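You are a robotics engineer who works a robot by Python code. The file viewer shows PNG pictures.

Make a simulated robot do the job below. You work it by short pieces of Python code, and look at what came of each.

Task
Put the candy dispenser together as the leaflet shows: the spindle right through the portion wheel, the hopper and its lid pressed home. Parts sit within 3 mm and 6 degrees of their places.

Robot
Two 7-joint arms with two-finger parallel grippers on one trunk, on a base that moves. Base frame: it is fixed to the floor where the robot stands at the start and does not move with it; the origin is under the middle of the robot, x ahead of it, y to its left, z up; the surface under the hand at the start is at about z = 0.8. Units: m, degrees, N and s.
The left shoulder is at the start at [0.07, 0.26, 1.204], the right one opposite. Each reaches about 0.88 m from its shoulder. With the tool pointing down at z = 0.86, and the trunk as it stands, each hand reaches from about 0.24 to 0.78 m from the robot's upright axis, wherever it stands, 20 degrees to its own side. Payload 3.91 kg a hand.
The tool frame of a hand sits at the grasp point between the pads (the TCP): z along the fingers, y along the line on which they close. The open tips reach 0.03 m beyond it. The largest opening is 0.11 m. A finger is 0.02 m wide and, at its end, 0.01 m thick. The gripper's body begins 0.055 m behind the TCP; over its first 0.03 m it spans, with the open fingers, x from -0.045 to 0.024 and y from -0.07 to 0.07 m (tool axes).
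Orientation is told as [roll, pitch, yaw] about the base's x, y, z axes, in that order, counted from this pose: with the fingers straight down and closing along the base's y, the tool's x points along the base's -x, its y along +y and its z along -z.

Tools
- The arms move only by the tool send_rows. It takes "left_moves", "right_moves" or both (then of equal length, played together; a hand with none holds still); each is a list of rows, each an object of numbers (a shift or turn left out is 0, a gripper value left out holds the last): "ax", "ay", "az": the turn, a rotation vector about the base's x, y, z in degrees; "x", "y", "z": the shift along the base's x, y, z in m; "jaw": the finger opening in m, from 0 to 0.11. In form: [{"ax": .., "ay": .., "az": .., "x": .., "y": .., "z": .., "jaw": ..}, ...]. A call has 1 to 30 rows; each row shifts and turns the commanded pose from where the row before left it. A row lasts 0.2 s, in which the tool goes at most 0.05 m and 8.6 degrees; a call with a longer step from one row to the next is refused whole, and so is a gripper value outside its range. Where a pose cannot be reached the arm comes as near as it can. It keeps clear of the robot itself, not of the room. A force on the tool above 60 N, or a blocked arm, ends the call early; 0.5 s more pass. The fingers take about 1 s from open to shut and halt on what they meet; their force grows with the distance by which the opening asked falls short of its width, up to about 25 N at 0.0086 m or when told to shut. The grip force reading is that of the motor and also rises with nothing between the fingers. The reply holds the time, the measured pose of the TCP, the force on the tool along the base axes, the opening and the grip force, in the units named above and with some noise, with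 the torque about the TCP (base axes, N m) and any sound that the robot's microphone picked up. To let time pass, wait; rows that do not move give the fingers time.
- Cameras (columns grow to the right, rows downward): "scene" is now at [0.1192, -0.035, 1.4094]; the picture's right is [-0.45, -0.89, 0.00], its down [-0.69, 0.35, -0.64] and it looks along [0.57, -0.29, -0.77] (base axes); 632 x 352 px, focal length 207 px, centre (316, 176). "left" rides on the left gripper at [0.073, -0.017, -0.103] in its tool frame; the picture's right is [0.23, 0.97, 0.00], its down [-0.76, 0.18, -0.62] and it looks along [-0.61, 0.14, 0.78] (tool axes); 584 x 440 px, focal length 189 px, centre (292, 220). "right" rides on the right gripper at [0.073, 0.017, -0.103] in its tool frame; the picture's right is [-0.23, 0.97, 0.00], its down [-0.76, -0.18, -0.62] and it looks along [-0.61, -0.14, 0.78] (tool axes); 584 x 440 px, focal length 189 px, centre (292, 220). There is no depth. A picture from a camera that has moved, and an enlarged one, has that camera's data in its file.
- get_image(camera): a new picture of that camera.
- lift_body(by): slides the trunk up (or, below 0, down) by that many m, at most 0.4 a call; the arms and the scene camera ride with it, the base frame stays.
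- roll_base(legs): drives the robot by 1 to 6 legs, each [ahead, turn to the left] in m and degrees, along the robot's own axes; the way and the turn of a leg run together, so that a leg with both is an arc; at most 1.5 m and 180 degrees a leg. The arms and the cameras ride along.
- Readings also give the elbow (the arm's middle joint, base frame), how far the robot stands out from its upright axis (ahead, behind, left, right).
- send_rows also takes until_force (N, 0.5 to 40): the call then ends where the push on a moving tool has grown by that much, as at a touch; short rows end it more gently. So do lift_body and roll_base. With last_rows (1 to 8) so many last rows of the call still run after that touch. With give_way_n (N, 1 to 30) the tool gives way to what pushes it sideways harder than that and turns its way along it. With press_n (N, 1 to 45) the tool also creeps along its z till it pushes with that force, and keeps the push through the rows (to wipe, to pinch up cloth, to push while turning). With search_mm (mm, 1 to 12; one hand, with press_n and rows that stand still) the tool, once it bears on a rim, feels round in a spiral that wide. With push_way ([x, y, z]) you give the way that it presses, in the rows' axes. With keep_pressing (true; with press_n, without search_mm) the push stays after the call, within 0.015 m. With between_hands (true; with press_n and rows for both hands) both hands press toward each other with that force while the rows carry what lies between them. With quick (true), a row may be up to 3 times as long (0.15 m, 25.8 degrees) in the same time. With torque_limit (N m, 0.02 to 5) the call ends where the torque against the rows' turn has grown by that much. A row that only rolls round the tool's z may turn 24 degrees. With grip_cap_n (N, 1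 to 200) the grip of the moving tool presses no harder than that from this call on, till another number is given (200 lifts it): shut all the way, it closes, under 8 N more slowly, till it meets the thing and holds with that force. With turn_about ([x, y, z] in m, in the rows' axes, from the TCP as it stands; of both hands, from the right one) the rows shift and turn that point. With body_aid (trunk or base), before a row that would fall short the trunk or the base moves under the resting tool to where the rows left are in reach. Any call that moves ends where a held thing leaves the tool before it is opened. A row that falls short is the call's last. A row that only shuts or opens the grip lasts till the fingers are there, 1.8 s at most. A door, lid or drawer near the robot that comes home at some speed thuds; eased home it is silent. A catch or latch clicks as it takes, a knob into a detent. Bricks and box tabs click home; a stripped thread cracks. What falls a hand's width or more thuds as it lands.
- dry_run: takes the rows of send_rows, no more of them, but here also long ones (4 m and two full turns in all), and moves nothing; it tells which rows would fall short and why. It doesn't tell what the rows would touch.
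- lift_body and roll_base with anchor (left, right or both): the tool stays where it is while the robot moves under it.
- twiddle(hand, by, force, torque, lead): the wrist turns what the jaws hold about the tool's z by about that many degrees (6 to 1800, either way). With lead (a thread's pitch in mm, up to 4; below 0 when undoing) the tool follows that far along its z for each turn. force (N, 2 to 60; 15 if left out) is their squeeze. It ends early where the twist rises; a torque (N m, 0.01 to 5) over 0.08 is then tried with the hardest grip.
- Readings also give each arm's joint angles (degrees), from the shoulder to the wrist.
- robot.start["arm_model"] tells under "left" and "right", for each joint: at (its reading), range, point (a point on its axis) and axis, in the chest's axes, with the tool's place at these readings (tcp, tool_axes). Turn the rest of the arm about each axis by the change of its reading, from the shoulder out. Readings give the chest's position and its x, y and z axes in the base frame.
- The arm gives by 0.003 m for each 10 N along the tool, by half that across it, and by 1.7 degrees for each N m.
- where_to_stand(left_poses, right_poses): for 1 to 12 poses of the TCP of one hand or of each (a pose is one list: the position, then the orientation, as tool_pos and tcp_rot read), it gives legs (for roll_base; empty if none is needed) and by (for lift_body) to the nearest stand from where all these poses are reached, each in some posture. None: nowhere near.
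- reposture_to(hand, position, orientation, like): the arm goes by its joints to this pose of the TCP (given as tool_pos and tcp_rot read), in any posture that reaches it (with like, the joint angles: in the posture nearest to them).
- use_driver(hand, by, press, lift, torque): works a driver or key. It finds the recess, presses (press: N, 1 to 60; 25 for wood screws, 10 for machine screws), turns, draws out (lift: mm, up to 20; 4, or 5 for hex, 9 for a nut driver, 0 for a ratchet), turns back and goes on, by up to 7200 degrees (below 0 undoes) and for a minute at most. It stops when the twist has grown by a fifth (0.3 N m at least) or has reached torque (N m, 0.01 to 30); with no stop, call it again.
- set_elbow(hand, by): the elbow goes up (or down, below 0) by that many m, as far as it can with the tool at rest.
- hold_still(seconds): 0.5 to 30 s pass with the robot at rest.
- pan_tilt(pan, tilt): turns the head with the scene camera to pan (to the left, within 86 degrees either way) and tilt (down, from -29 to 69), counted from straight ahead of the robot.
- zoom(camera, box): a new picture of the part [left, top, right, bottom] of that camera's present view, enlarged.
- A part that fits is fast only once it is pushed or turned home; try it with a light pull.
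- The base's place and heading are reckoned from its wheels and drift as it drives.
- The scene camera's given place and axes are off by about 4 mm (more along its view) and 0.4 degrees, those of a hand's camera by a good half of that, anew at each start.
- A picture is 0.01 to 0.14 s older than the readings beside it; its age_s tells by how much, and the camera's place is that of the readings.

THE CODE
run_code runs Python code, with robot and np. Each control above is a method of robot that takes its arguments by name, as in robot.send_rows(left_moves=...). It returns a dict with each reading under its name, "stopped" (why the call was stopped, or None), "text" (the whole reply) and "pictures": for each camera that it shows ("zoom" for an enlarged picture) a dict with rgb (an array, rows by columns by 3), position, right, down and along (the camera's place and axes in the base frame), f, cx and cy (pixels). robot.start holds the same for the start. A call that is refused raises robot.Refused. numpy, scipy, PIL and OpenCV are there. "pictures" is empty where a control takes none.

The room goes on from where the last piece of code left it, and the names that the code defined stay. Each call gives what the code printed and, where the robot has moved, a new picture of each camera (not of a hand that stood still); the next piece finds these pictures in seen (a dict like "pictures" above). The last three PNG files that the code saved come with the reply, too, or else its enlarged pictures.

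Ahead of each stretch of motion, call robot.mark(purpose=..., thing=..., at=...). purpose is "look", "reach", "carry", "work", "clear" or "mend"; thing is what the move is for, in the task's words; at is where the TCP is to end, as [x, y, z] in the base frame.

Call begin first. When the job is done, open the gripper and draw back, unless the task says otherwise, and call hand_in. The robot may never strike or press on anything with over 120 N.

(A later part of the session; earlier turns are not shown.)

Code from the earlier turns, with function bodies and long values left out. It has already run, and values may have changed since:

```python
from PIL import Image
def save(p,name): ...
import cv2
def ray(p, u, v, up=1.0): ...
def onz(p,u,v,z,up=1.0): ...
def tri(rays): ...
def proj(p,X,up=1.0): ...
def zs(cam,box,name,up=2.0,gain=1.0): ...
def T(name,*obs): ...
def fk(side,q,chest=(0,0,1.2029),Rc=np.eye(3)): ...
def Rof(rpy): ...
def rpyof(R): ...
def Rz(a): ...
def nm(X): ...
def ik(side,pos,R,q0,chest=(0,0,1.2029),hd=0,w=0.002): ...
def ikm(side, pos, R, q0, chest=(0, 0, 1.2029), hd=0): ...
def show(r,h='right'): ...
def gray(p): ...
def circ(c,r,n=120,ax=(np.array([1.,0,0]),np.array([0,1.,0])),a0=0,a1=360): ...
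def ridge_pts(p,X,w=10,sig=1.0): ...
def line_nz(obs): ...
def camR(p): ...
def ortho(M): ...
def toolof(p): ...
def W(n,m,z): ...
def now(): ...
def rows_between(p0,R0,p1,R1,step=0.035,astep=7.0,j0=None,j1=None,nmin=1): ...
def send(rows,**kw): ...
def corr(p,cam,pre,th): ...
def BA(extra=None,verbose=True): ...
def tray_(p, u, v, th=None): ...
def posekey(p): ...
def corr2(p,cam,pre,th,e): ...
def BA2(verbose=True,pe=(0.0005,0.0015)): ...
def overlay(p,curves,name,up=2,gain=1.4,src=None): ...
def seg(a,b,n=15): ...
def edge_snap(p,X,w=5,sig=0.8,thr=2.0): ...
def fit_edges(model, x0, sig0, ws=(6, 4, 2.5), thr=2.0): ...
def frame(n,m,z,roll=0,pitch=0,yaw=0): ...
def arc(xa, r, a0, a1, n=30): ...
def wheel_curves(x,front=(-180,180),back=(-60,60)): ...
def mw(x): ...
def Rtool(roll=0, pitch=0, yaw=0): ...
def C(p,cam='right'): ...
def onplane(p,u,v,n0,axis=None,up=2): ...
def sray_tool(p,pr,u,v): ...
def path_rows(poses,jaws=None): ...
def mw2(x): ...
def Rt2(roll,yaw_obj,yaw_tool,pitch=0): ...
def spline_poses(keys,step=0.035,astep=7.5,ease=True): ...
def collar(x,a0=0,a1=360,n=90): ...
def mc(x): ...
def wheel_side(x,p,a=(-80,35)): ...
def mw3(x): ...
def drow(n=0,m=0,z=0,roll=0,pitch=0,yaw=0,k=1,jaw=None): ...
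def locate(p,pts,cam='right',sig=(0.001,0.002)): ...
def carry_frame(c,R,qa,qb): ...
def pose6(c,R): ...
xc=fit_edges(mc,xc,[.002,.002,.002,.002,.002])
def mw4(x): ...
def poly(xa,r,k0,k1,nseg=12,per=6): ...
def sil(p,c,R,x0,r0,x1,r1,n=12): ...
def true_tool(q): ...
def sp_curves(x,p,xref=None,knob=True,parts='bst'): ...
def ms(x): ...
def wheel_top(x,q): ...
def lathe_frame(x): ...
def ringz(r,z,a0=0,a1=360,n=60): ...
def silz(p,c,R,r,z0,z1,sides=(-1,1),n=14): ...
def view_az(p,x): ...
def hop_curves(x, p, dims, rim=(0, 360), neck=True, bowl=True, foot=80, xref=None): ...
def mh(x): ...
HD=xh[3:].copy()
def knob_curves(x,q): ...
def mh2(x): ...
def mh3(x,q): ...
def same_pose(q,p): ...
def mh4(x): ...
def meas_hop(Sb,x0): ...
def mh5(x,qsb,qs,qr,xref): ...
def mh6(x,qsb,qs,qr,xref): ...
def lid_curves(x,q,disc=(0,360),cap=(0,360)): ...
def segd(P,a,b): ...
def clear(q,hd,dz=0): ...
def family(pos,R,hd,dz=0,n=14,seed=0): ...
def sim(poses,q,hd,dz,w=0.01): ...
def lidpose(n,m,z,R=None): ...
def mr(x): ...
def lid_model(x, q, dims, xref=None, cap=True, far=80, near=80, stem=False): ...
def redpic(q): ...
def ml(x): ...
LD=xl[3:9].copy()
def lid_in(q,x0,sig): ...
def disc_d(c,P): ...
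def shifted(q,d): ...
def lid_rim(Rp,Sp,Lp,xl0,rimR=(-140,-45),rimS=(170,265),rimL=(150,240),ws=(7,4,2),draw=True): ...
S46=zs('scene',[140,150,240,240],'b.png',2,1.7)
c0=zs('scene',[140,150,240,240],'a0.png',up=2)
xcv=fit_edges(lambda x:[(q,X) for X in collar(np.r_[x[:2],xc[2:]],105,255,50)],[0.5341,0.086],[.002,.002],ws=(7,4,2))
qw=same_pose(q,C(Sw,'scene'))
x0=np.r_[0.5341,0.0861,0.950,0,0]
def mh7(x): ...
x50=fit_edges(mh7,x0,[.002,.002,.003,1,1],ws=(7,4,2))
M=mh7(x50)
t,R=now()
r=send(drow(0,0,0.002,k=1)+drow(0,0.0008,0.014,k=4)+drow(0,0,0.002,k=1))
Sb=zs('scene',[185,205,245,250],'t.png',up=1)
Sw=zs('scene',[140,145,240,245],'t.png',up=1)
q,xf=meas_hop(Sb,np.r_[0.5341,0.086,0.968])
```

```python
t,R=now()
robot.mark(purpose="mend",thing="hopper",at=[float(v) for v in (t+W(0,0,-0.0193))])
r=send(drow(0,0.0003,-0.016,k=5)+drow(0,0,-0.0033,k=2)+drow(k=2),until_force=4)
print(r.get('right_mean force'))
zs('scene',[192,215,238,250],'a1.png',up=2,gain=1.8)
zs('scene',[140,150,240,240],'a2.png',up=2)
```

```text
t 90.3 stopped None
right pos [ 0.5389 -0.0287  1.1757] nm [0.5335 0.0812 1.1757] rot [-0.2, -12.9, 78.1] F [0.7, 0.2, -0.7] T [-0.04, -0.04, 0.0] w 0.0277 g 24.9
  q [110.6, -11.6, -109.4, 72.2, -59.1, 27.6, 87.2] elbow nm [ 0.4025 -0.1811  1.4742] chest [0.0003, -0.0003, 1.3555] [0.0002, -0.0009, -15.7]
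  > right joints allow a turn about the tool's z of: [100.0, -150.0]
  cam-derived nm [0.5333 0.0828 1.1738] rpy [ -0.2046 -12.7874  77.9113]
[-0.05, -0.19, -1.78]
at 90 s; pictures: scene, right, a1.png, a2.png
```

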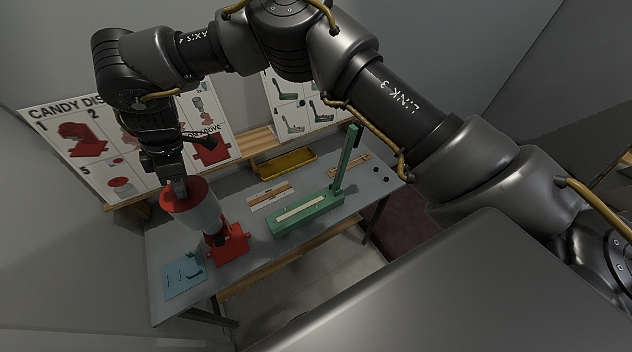

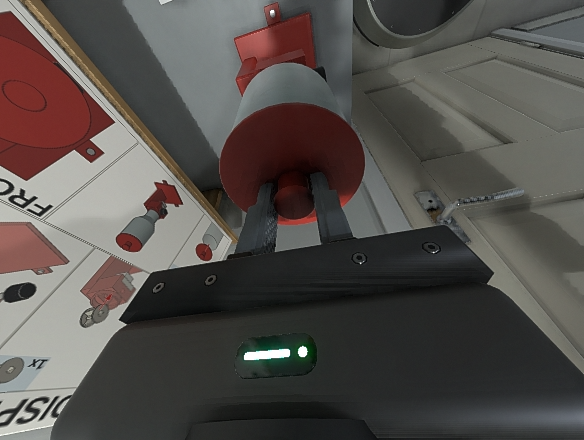

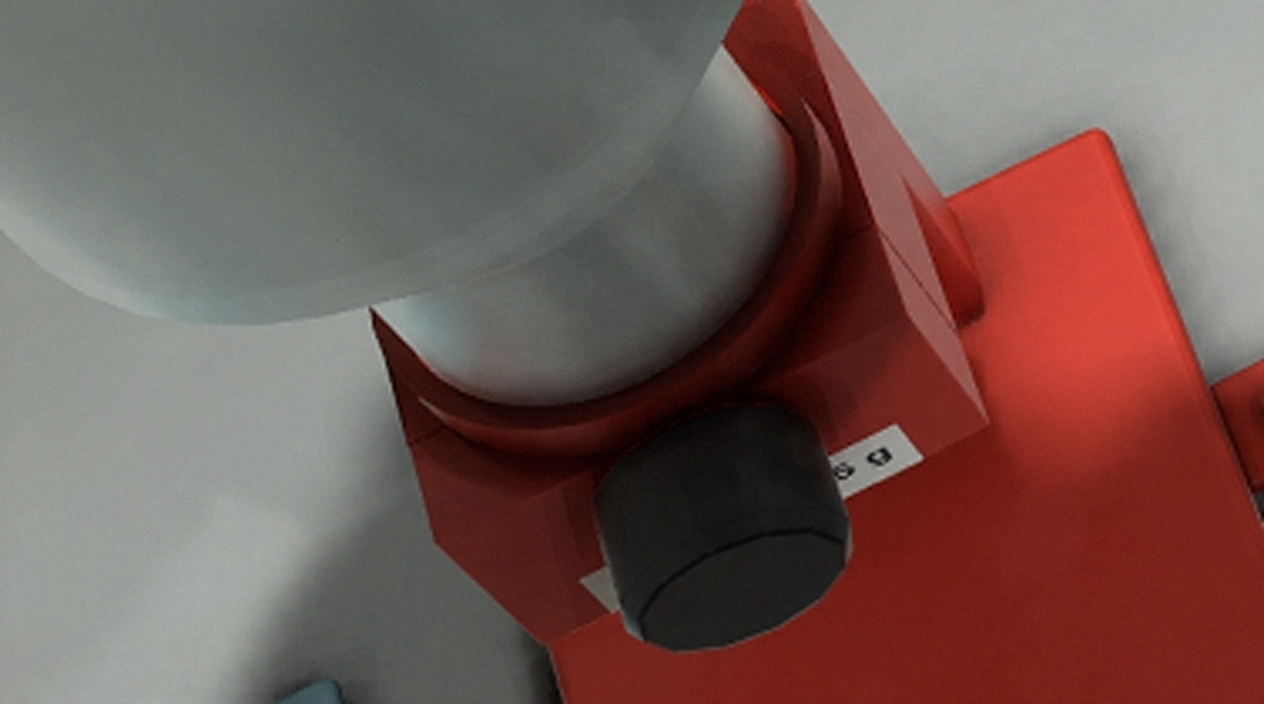

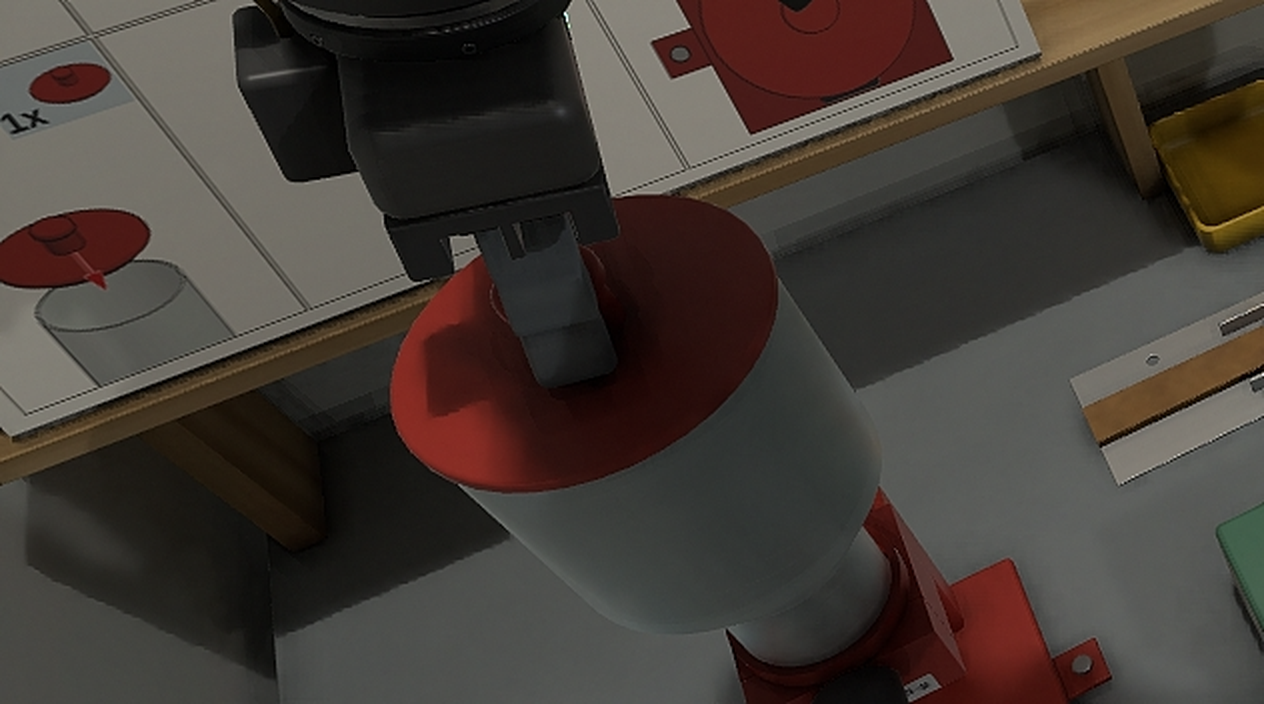

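```python
t,R=now()
robot.mark(purpose="work",thing="hopper and its lid",at=[float(v) for v in (t+W(0,0,-0.005))])
r=send(drow(k=1,jaw=0.040)+drow(0,0,-0.0165,k=11),until_force=14)
zs('scene',[192,215,238,250],'a1.png',up=2,gain=1.8)
zs('scene',[140,150,240,240],'a2.png',up=2)
```

```text
t 92.8 stopped stopped in row 9 (right hand): the force on the tool changed by as much as was asked; the commanded pose now lies on the row's line, as far along as the tool got
right pos [ 0.5396 -0.0285  1.1735] nm [0.5342 0.0815 1.1735] rot [-0.2, -12.8, 78.0] F [0.3, -0.7, 0.5] T [-0.03, 0.03, 0.0] w 0.0399 g 0.1
  q [110.3, -11.7, -109.3, 72.2, -59.3, 27.2, 87.1] elbow nm [ 0.4056 -0.1821  1.4701] chest [0.0002, -0.0002, 1.3554] [0.0002, -0.0009, -15.7]
  > right joints allow a turn about the tool's z of: [100.0, -160.0]
  > stopped in row 9 (right hand): the force on the tool changed by as much as was asked; the commanded pose now lies on the row's line, as far along as the tool got
  cam-derived nm [0.533  0.0826 1.1735] rpy [ -0.1178 -12.7909  77.8627]
at 93 s; pictures: scene, right, a1.png, a2.png
```

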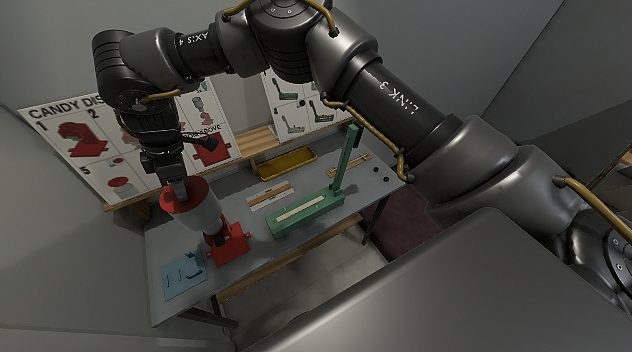

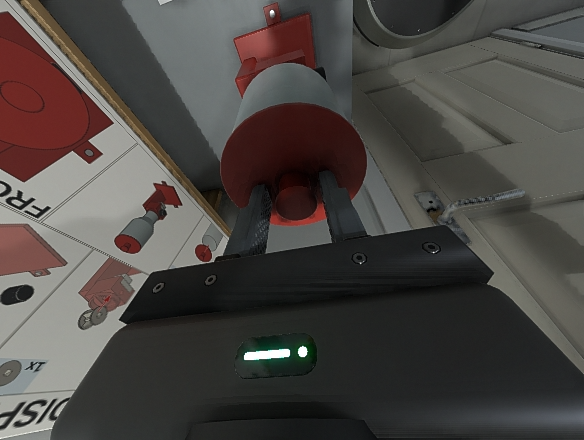

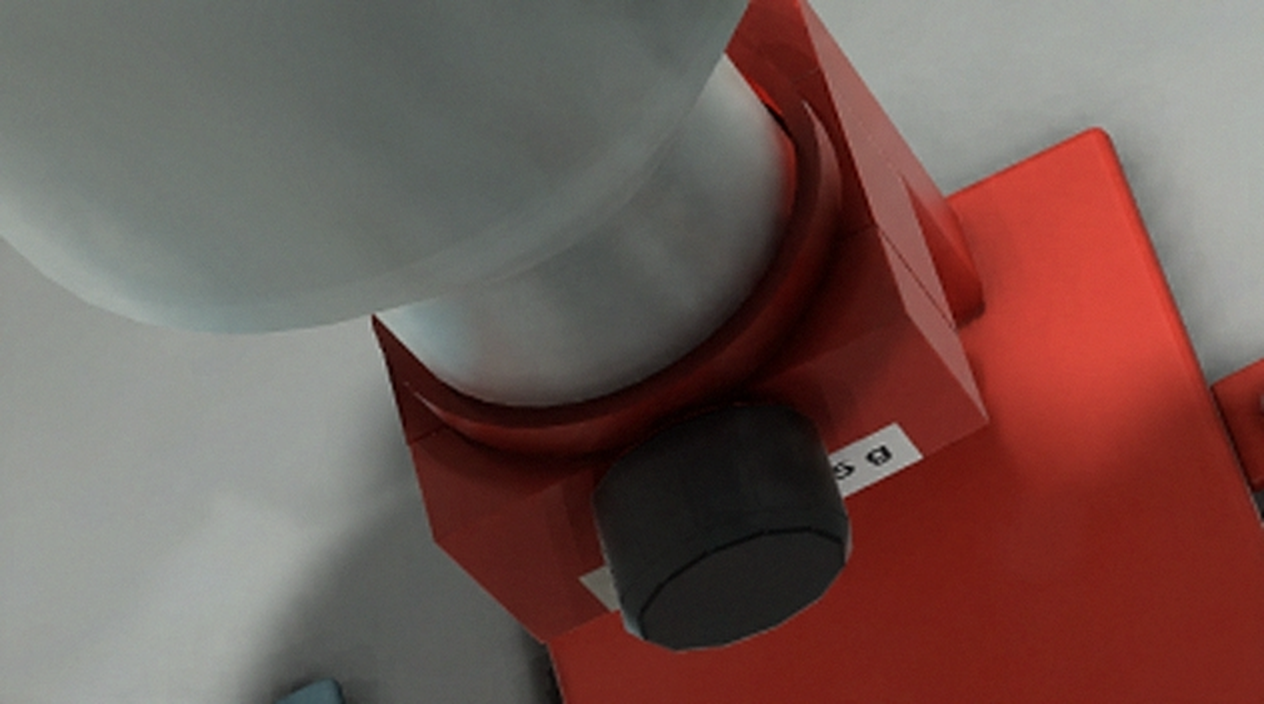

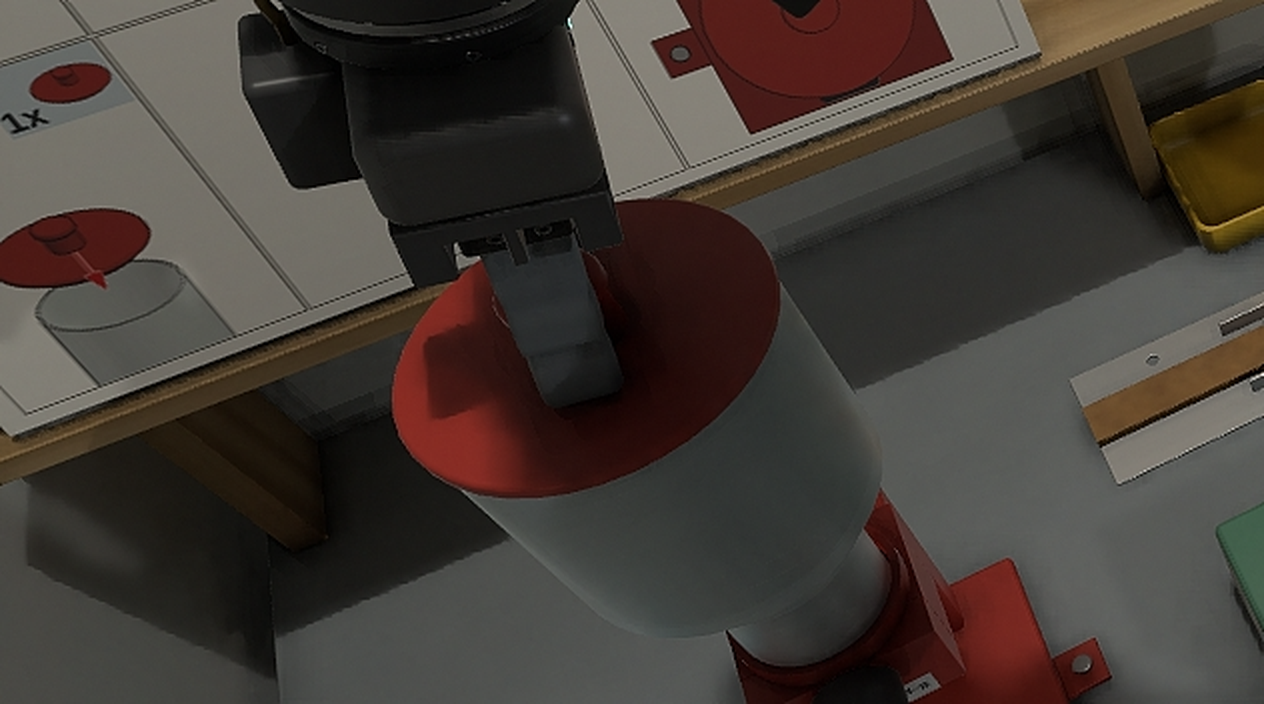

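```python
print(r['text'][-500:])
for k in ('S42','S45','S46','S47','S38','S37','S36','S35','S35b'):
    p=globals()[k]; print(k,np.round(p['position'],4),np.round(p['along'],4),round(p['f'],1),round(p['cx'],1),round(p['cy'],1),np.asarray(p['rgb']).shape)
N1=zs('scene',[140,150,240,240],'t.png',up=1)
p=N1; print('N1',np.round(p['position'],4),np.round(p['along'],4),round(p['f'],1),round(p['cx'],1),round(p['cy'],1),np.asarray(p['rgb']).shape)
p=c0; print('c0',np.round(p['position'],4),np.round(p['along'],4),round(p['f'],1),round(p['cx'],1),round(p['cy'],1),np.asarray(p['rgb']).shape)
```

```text
a turn about the tool's z of: [100.0, -160.0]
trunk travel left (down, up): [-0.865, 0.075]
robot x, y, heading: [0.0002, -0.0009, -15.7]
stands out: [0.586, 0.284, 0.323, 0.327]
chest position: [0.0002, -0.0002, 1.3554]
chest axes: [[0.9629, -0.2697, -0.0002], [0.2697, 0.9629, -0.0001], [0.0002, 0.0, 1.0]]
head pan, tilt: [-26.8, 50.5]
stopped in row 9 (right hand): the force on the tool changed by as much as was asked; the commanded pose now lies on the row's line, as far along as the tool got
S42 [ 0.1053 -0.0658  1.5598] [ 0.4697 -0.4296 -0.7713] 1120.7 77.7 195.0 (352, 632, 3)
S45 [ 0.1053 -0.0659  1.56  ] [ 0.4697 -0.4295 -0.7713] 809.4 808.8 101.7 (352, 632, 3)
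S46 [ 0.1058 -0.0655  1.5599] [ 0.4695 -0.4296 -0.7713] 809.4 808.8 101.7 (352, 632, 3)
S47 [ 0.1059 -0.0657  1.5601] [ 0.4694 -0.4296 -0.7714] 809.4 808.8 101.7 (352, 632, 3)
S38 [ 0.125  -0.0003  1.5596] [ 0.6252 -0.117  -0.7716] 728.4 372.3 161.9 (352, 632, 3)
S37 [ 0.1243 -0.0003  1.4097] [ 0.6256 -0.117  -0.7714] 1734.4 -1016.6 -50.3 (352, 632, 3)
S36 [ 0.1243 -0.0003  1.4097] [ 0.6256 -0.117  -0.7714] 539.6 -124.7 224.2 (352, 632, 3)
S35 [ 0.1243 -0.0003  1.4097] [ 0.6256 -0.117  -0.7714] 607.0 377.6 296.3 (352, 632, 3)
S35b [ 0.1243 -0.0003  1.4097] [ 0.6256 -0.117  -0.7714] 1618.8 452.9 242.5 (352, 632, 3)
N1 [ 0.1051 -0.0658  1.5602] [ 0.4699 -0.4295 -0.7712] 809.4 808.8 101.7 (352, 632, 3)
c0 [ 0.1059 -0.0656  1.5602] [ 0.4694 -0.4296 -0.7714] 809.4 808.8 101.7 (352, 632, 3)
at 93 s; pictures: t.png
```

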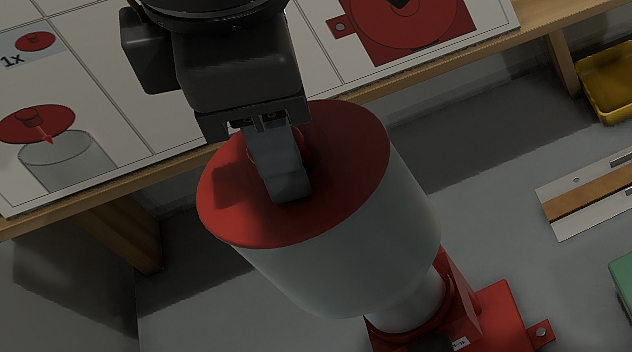

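```python
def g(p): return np.asarray(p['rgb']).astype(np.float32).mean(2)
def shift_of(a,b,box):
    x0,y0,x1,y1=box
    A=cv2.GaussianBlur(a[y0:y1,x0:x1],(0,0),0.8); B=cv2.GaussianBlur(b[y0:y1,x0:x1],(0,0),0.8)
    Wm=np.eye(2,3,dtype=np.float32)
    cc,Wm=cv2.findTransformECC(A,B,Wm,cv2.MOTION_TRANSLATION,(3,200,1e-6),None,1)
    return np.round(Wm[:,2],2),round(cc,3)
ref=g(S46)
for k in ('S45','S47','c0','N1'):
    b=g(globals()[k])
    print(k,'fixed',shift_of(ref,b,(480,275,560,350)),'bowl bottom-left',shift_of(ref,b,(275,280,358,330)),'bowl right',shift_of(ref,b,(420,195,450,245)))
tiles=[]
for k in ('S45','S46','S47','N1'):
    a=np.clip(np.asarray(globals()[k]['rgb']).astype(float)*1.7,0,255).astype('uint8')[200:352,260:500]
    a=np.array(Image.fromarray(a).resize((720,456),Image.LANCZOS)); cv2.putText(a,k,(10,30),0,1,(255,255,0),2); tiles.append(a)
Image.fromarray(np.vstack([np.hstack(tiles[:2]),np.hstack(tiles[2:])])).save('a.png')
```

```text
S45 fixed (array([-0.19,  0.1 ], dtype=float32), 0.992) bowl bottom-left (array([-0.07, -0.39], dtype=float32), 0.928) bowl right (array([-0.18,  0.94], dtype=float32), 0.996)
S47 fixed (array([0.14, 0.22], dtype=float32), 0.993) bowl bottom-left (array([1.23, 0.3 ], dtype=float32), 0.967) bowl right (array([ 0.75, -0.08], dtype=float32), 0.998)
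c0 fixed (array([0.09, 0.29], dtype=float32), 0.994) bowl bottom-left (array([ 1.26, -0.02], dtype=float32), 0.982) bowl right (array([ 0.08, -0.6 ], dtype=float32), 0.992)
N1 fixed (array([-0.03,  0.24], dtype=float32), 0.997) bowl bottom-left (array([-0.23,  1.91], dtype=float32), 0.968) bowl right (array([-0.48,  2.18], dtype=float32), 0.998)
at 93 s; pictures: a.png
```

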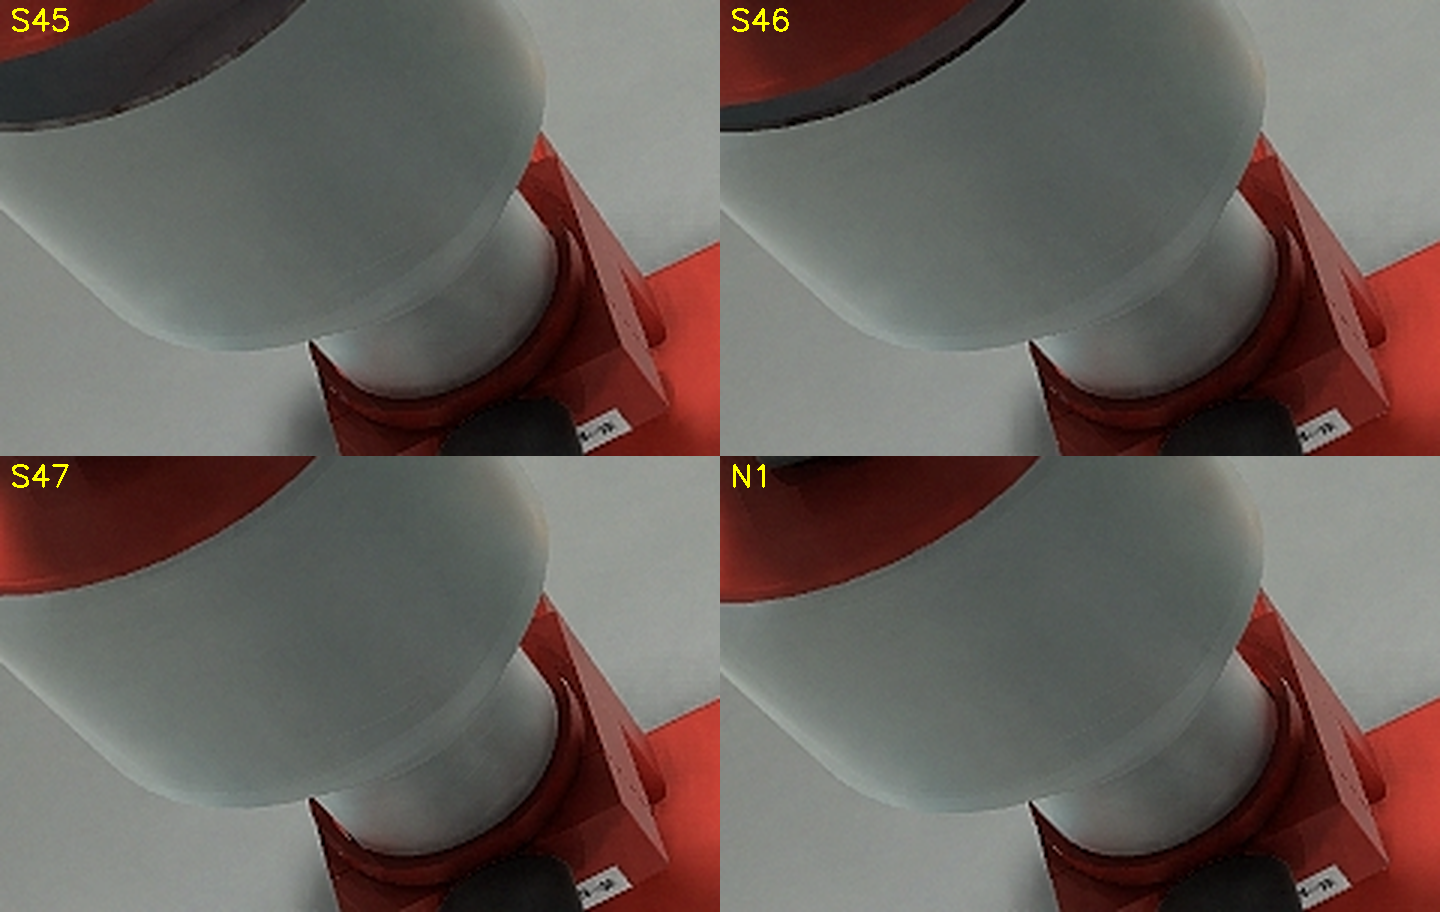

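```python
def meas_all(Sb,Sw,z0=0.9475,draw=True,lid=True):
    q=C(Sb,'scene')
    xcv=fit_edges(lambda x:[(q,X) for X in collar(np.r_[x[:2],xc[2:]],105,255,50)[:1]],[0.5341,0.086],[.002,.002],ws=(7,4,2))
    q=dict(q); q['position']=q['position']+W(0.5341-xcv[0],0.0861-xcv[1],0)
    qw=same_pose(q,C(Sw,'scene'))
    x0=np.r_[0.5341,0.0861,z0,0,0]; rw=redpic(qw)
    def mh7(x):
        c,R=lathe_frame(x)
        out=[(q,c+X@R.T) for X in silz(q,c,R,HD[3],0.012,0.035,n=10)]
        out+=[(qw,c+X@R.T) for X in silz(qw,c,R,HD[0],0.10,0.175)]
        az=view_az(qw,x0)
        if lid: out+=[(rw,c+X@R.T) for X in [ringz(LD[0],HD[2],az-70,az+70,40),ringz(LD[0],HD[2]+LD[1]-0.0005,az+100,az+160,16),ringz(LD[0],HD[2]+LD[1]-0.0005,az-140,az-95,12)]]
        return out
    x=fit_edges(mh7,x0,[.002,.002,.0003,1,1],ws=(7,4,2))
    c,R=lathe_frame(x); top=nm(c+R@np.array([0,0,HD[2]]))
    print('collar seen',xcv,'foot',x,'top',top)
    return x
Nb=zs('scene',[185,205,245,250],'t.png',up=1)
x51=meas_all(Nb,N1)
zs('scene',[196,222,226,244],'a1.png',up=2,gain=2.0)
zs('right',[240,150,360,240],'a3.png',up=2,gain=2.0)
```

```text
n 50 median px 0.1669656591091028
n 116 median px 0.20337398168780207
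collar seen [0.5351 0.0852] foot [ 0.5321  0.0863  0.9477 -0.0736  0.4391] top [0.5335 0.0866 1.1367]
at 93 s; pictures: t.png, a1.png, a3.png
```

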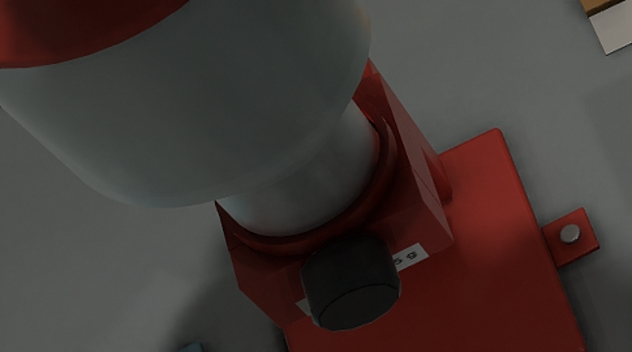

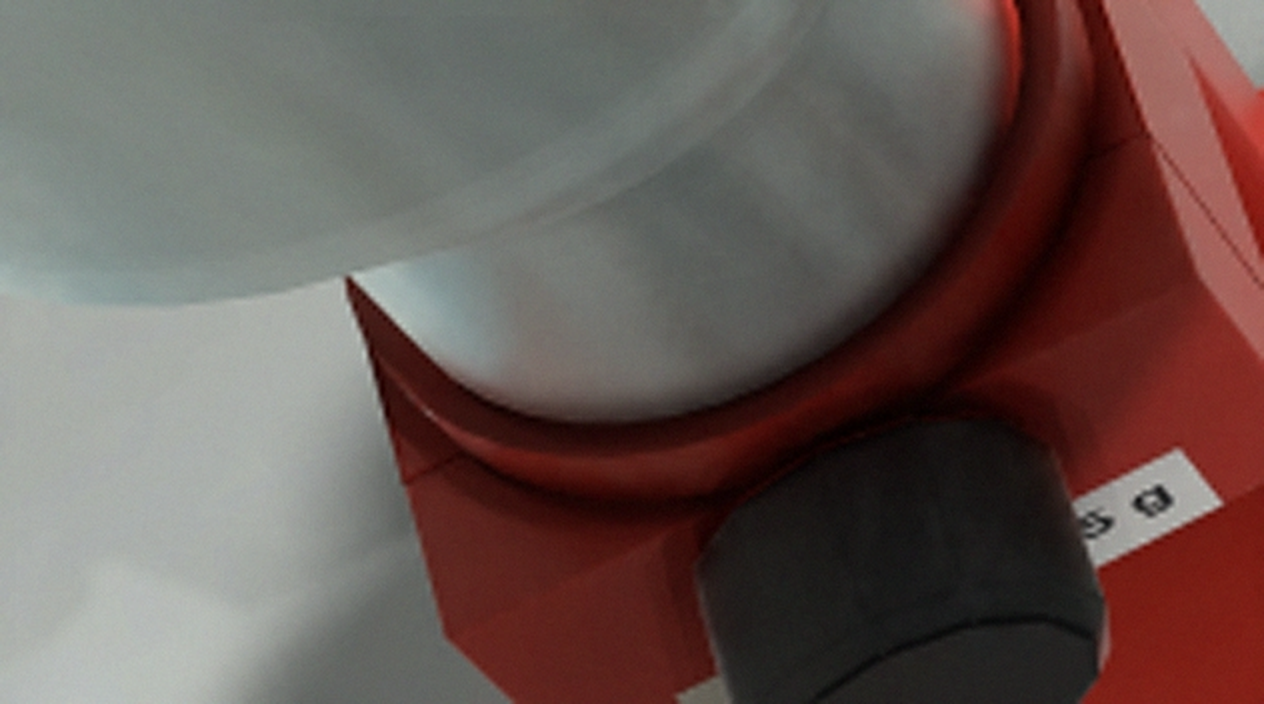

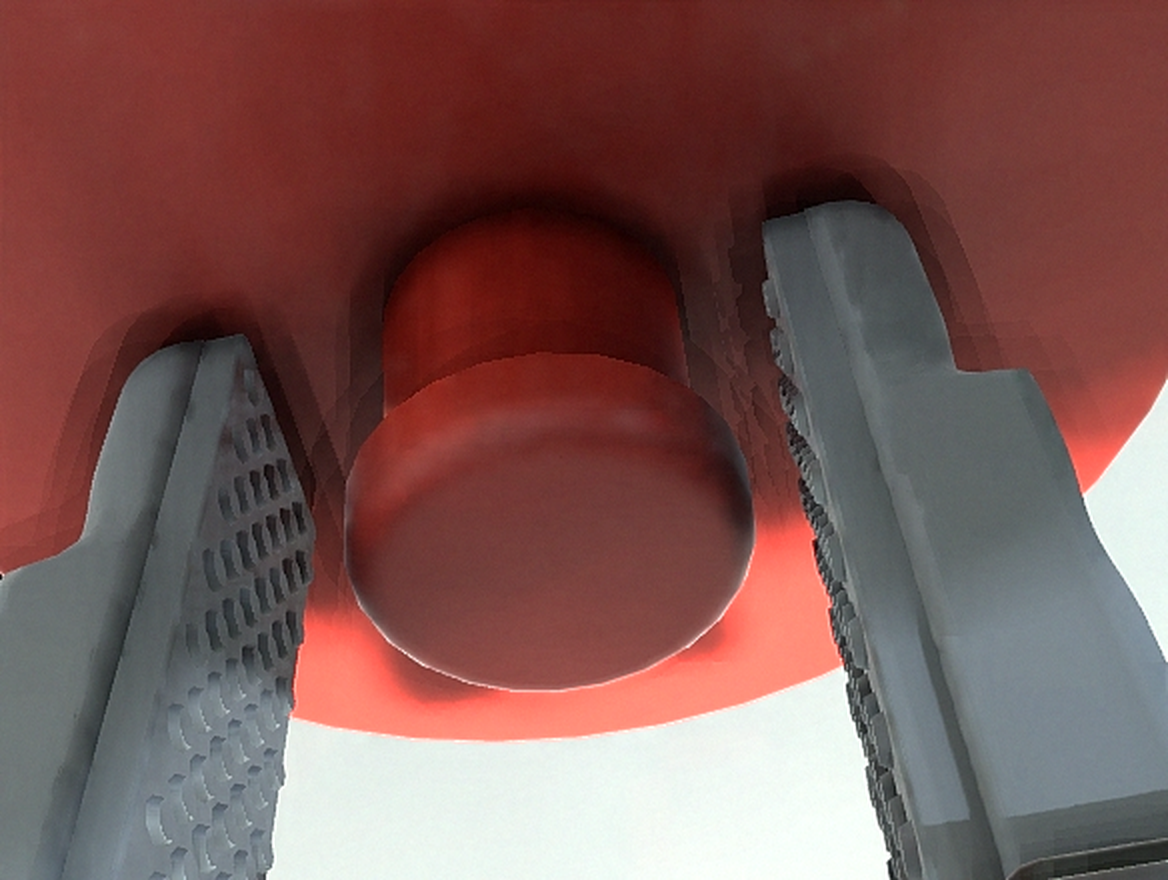

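```python
t,R=now()
robot.mark(purpose="work",thing="hopper and its lid",at=[float(v) for v in (t+W(-0.001,0,0.003))])
r=send(drow(-0.001,0,0.0008,k=1,jaw=0.033)+drow(k=1,jaw=0.0)+drow(k=2),grip_cap_n=12)
print(r.get('right_mean force'))
d0=zs('scene',[140,150,240,240],'t.png',up=1)
r=send(drow(0,0,0.002,k=3)+drow(k=4))
print(r.get('right_mean force'))
d1=zs('scene',[140,150,240,240],'t.png',up=1)
for b in (d0,d1):
    b=g(b); print('fixed',shift_of(ref,b,(480,275,560,350)),'bowl bottom-left',shift_of(ref,b,(275,280,358,330)),'bowl right',shift_of(ref,b,(420,195,450,245)))
zs('scene',[192,215,238,250],'a1.png',up=2,gain=1.8)
```

```text
t 94.5 stopped None
right pos [ 0.538  -0.0267  1.1737] nm [0.5322 0.083  1.1737] rot [-0.2, -12.8, 78.1] F [0.0, -0.1, -0.1] T [-0.04, 0.04, -0.03] w 0.0288 g 12.9
  q [110.3, -11.6, -109.2, 72.5, -59.4, 27.1, 87.2] elbow nm [ 0.4042 -0.183   1.4732] chest [0.0001, -0.0002, 1.3555] [0.0002, -0.0009, -15.7]
  > right joints allow a turn about the tool's z of: [90.0, -160.0]
  cam-derived nm [0.533  0.0828 1.1723] rpy [ -0.1942 -12.7005  77.9393]
[0.27, 0.18, 0.53]
t 96.0 stopped None
right pos [ 0.5386 -0.0278  1.1764] nm [0.533  0.082  1.1764] rot [-0.2, -12.8, 78.1] F [0.7, 0.0, -0.7] T [0.01, -0.02, 0.01] w 0.0288 g 11.9
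  q [110.5, -11.7, -109.1, 72.4, -59.5, 27.2, 87.2] elbow nm [ 0.4041 -0.1836  1.4715] chest [0.0003, -0.0002, 1.3555] [0.0002, -0.0009, -15.7]
  > right joints allow a turn about the tool's z of: [90.0, -160.0]
  cam-derived nm [0.5331 0.083  1.1738] rpy [ -0.1167 -12.7926  77.8872]
[-0.17, -0.02, -1.89]
fixed (array([0.04, 0.43], dtype=float32), 0.994) bowl bottom-left (array([-0.77,  1.82], dtype=float32), 0.997) bowl right (array([-1.62,  0.78], dtype=float32), 0.979)
fixed (array([0.03, 0.44], dtype=float32), 0.994) bowl bottom-left (array([-2.08,  1.13], dtype=float32), 0.979) bowl right (array([-2.47, -0.31], dtype=float32), 0.958)
at 96 s; pictures: scene, right, t.png, a1.png
```

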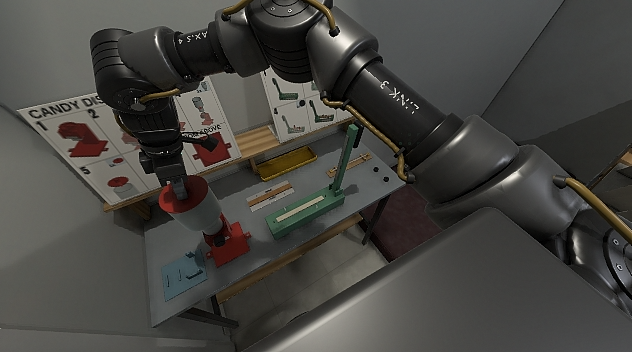

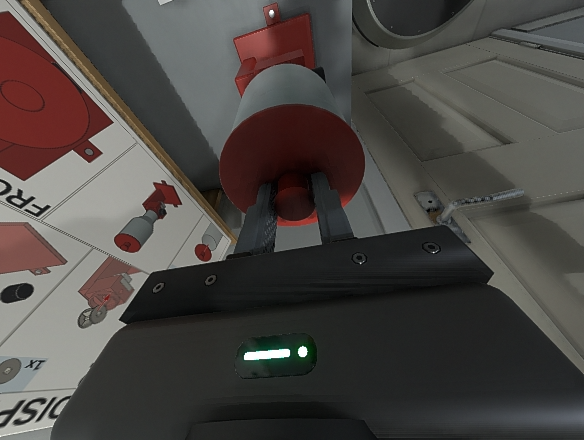

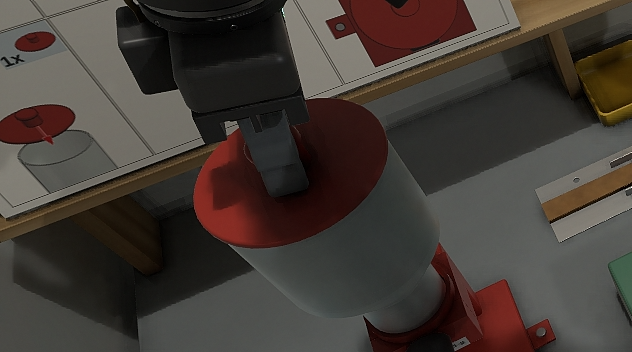

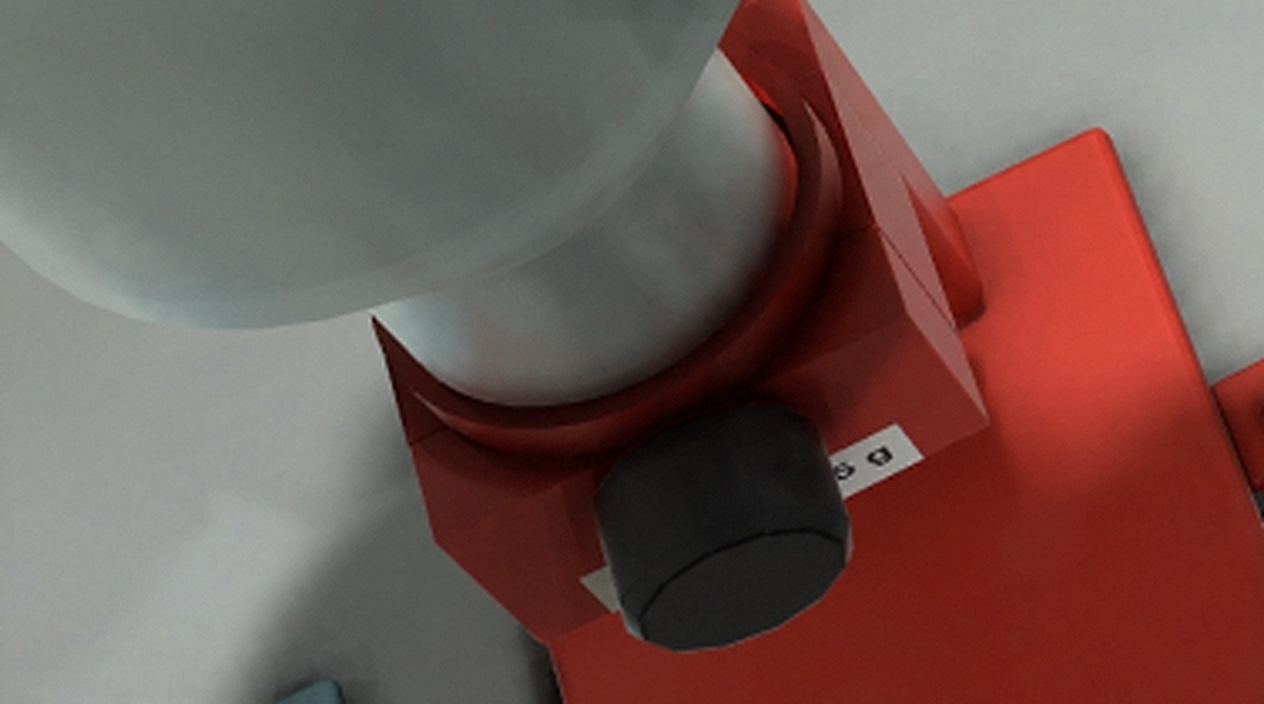

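```python
Nb=zs('scene',[185,205,245,250],'t.png',up=1)
x52=meas_all(Nb,d1,z0=0.9488)
q=C(d1,'scene')
P0=W(0.534-0.04,0.086+0.01,1.04)
J=np.stack([(proj(q,P0+W(*d))-proj(q,P0)).ravel() for d in ((.001,0,0),(0,.001,0),(0,0,.001))],1); print(J)
# same outline fit on the first seating and now, wide pictures only
def outl(S,z0):
    qw=C(S,'scene')
    xcv=fit_edges(lambda x:[(qw,X) for X in collar(np.r_[x[:2],xc[2:]],105,255,50)[:1]],[0.535,0.0852],[.002,.002],ws=(3,2))
    qw=dict(qw); qw['position']=qw['position']+W(0.5341-xcv[0],0.0861-xcv[1],0)
    def m(x):
        c,R=lathe_frame(np.r_[x[0],x[1],z0,0,0])
        return [(qw,c+X@R.T) for X in silz(qw,c,R,HD[3],0.012,0.035,n=10)+silz(qw,c,R,HD[0],0.10,0.16)]
    return xcv,fit_edges(m,[0.5341,0.0861],[.003,.003],ws=(4,3,2))
for k,z0 in (('S45',0.9475),('S46',0.9475),('S47',0.9475),('N1',0.9475),('d1',0.9487)): print(k,outl(globals()[k],z0))
```

```text
n 45 median px 0.18691557785994847
n 113 median px 0.1998106953210007
collar seen [0.5351 0.0852] foot [ 0.5324  0.0866  0.9491 -0.2171  0.4696] top [0.534  0.0873 1.1381]
[[-0.305  -1.4969 -0.6176]
 [-1.1441  0.6857 -0.6437]]
n 51 median px 0.36433215939468844
n 48 median px 0.17783279526569248
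S45 (array([0.5361, 0.0858]), array([0.5326, 0.0849]))
n 51 median px 0.3940784995958966
n 47 median px 0.19882460266115864
S46 (array([0.5362, 0.0862]), array([0.5326, 0.0848]))
n 52 median px 0.43937998981136545
n 47 median px 0.17919975162454624
S47 (array([0.5358, 0.0859]), array([0.5328, 0.0844]))
n 52 median px 0.39655922452411013
n 48 median px 0.18374895703374428
N1 (array([0.5361, 0.0859]), array([0.5316, 0.0856]))
n 52 median px 0.38902996236422205
n 47 median px 0.006275849876056669
d1 (array([0.5362, 0.0863]), array([0.5319, 0.0857]))
at 96 s; pictures: t.png
```

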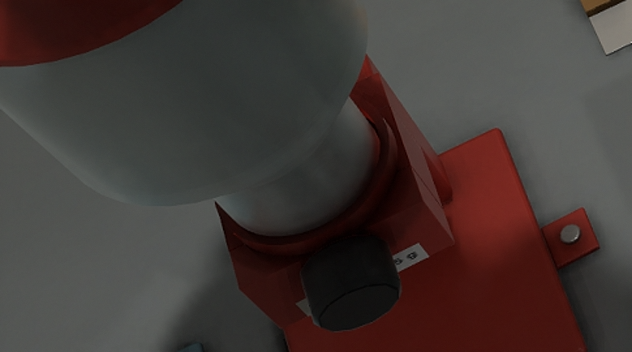

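```python
t,R=now()
robot.mark(purpose="work",thing="hopper and its lid",at=[float(v) for v in (t+W(0.0009,-0.001,-0.002))])
r=send(drow(0.0009,-0.001,0,k=2,jaw=0.0)+drow(k=1)+drow(0,0.0006,-0.013,k=8)+drow(k=4),grip_cap_n=200)
print(r.get('right_mean force'))
d2=zs('scene',[140,150,240,240],'t.png',up=1)
b=g(d2); print('fixed',shift_of(ref,b,(480,275,560,350)),'bowl bottom-left',shift_of(ref,b,(275,280,358,330)),'bowl right',shift_of(ref,b,(420,195,450,245)))
print(outl(d2,0.9475))
zs('scene',[192,215,238,250],'a1.png',up=2,gain=1.8)
```

```text
t 99.1 stopped None
right pos [ 0.5385 -0.0285  1.1736] nm [0.5331 0.0813 1.1736] rot [-0.5, -13.2, 78.0] F [2.3, -0.8, 21.4] T [-0.03, 0.09, 0.06] w 0.028 g 22.9
  q [110.0, -11.5, -109.1, 72.2, -59.3, 26.7, 86.9] elbow nm [ 0.4053 -0.1828  1.4734] chest [-0.002, 0.0005, 1.355] [0.0002, -0.0009, -15.7]
  > right joints allow a turn about the tool's z of: [100.0, -160.0]
  cam-derived nm [0.5342 0.0827 1.1723] rpy [ -0.4045 -13.1013  77.8812]
[1.78, -0.94, 21.35]
fixed (array([-0.39, -0.  ], dtype=float32), 0.991) bowl bottom-left (array([-0.82,  0.04], dtype=float32), 0.997) bowl right (array([-1.37,  1.07], dtype=float32), 0.972)
n 50 median px 0.45943484998182166
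n 47 median px 0.03141482088876591
(array([0.536 , 0.0861]), array([0.5323, 0.0852]))
at 99 s; pictures: scene, t.png, a1.png
```

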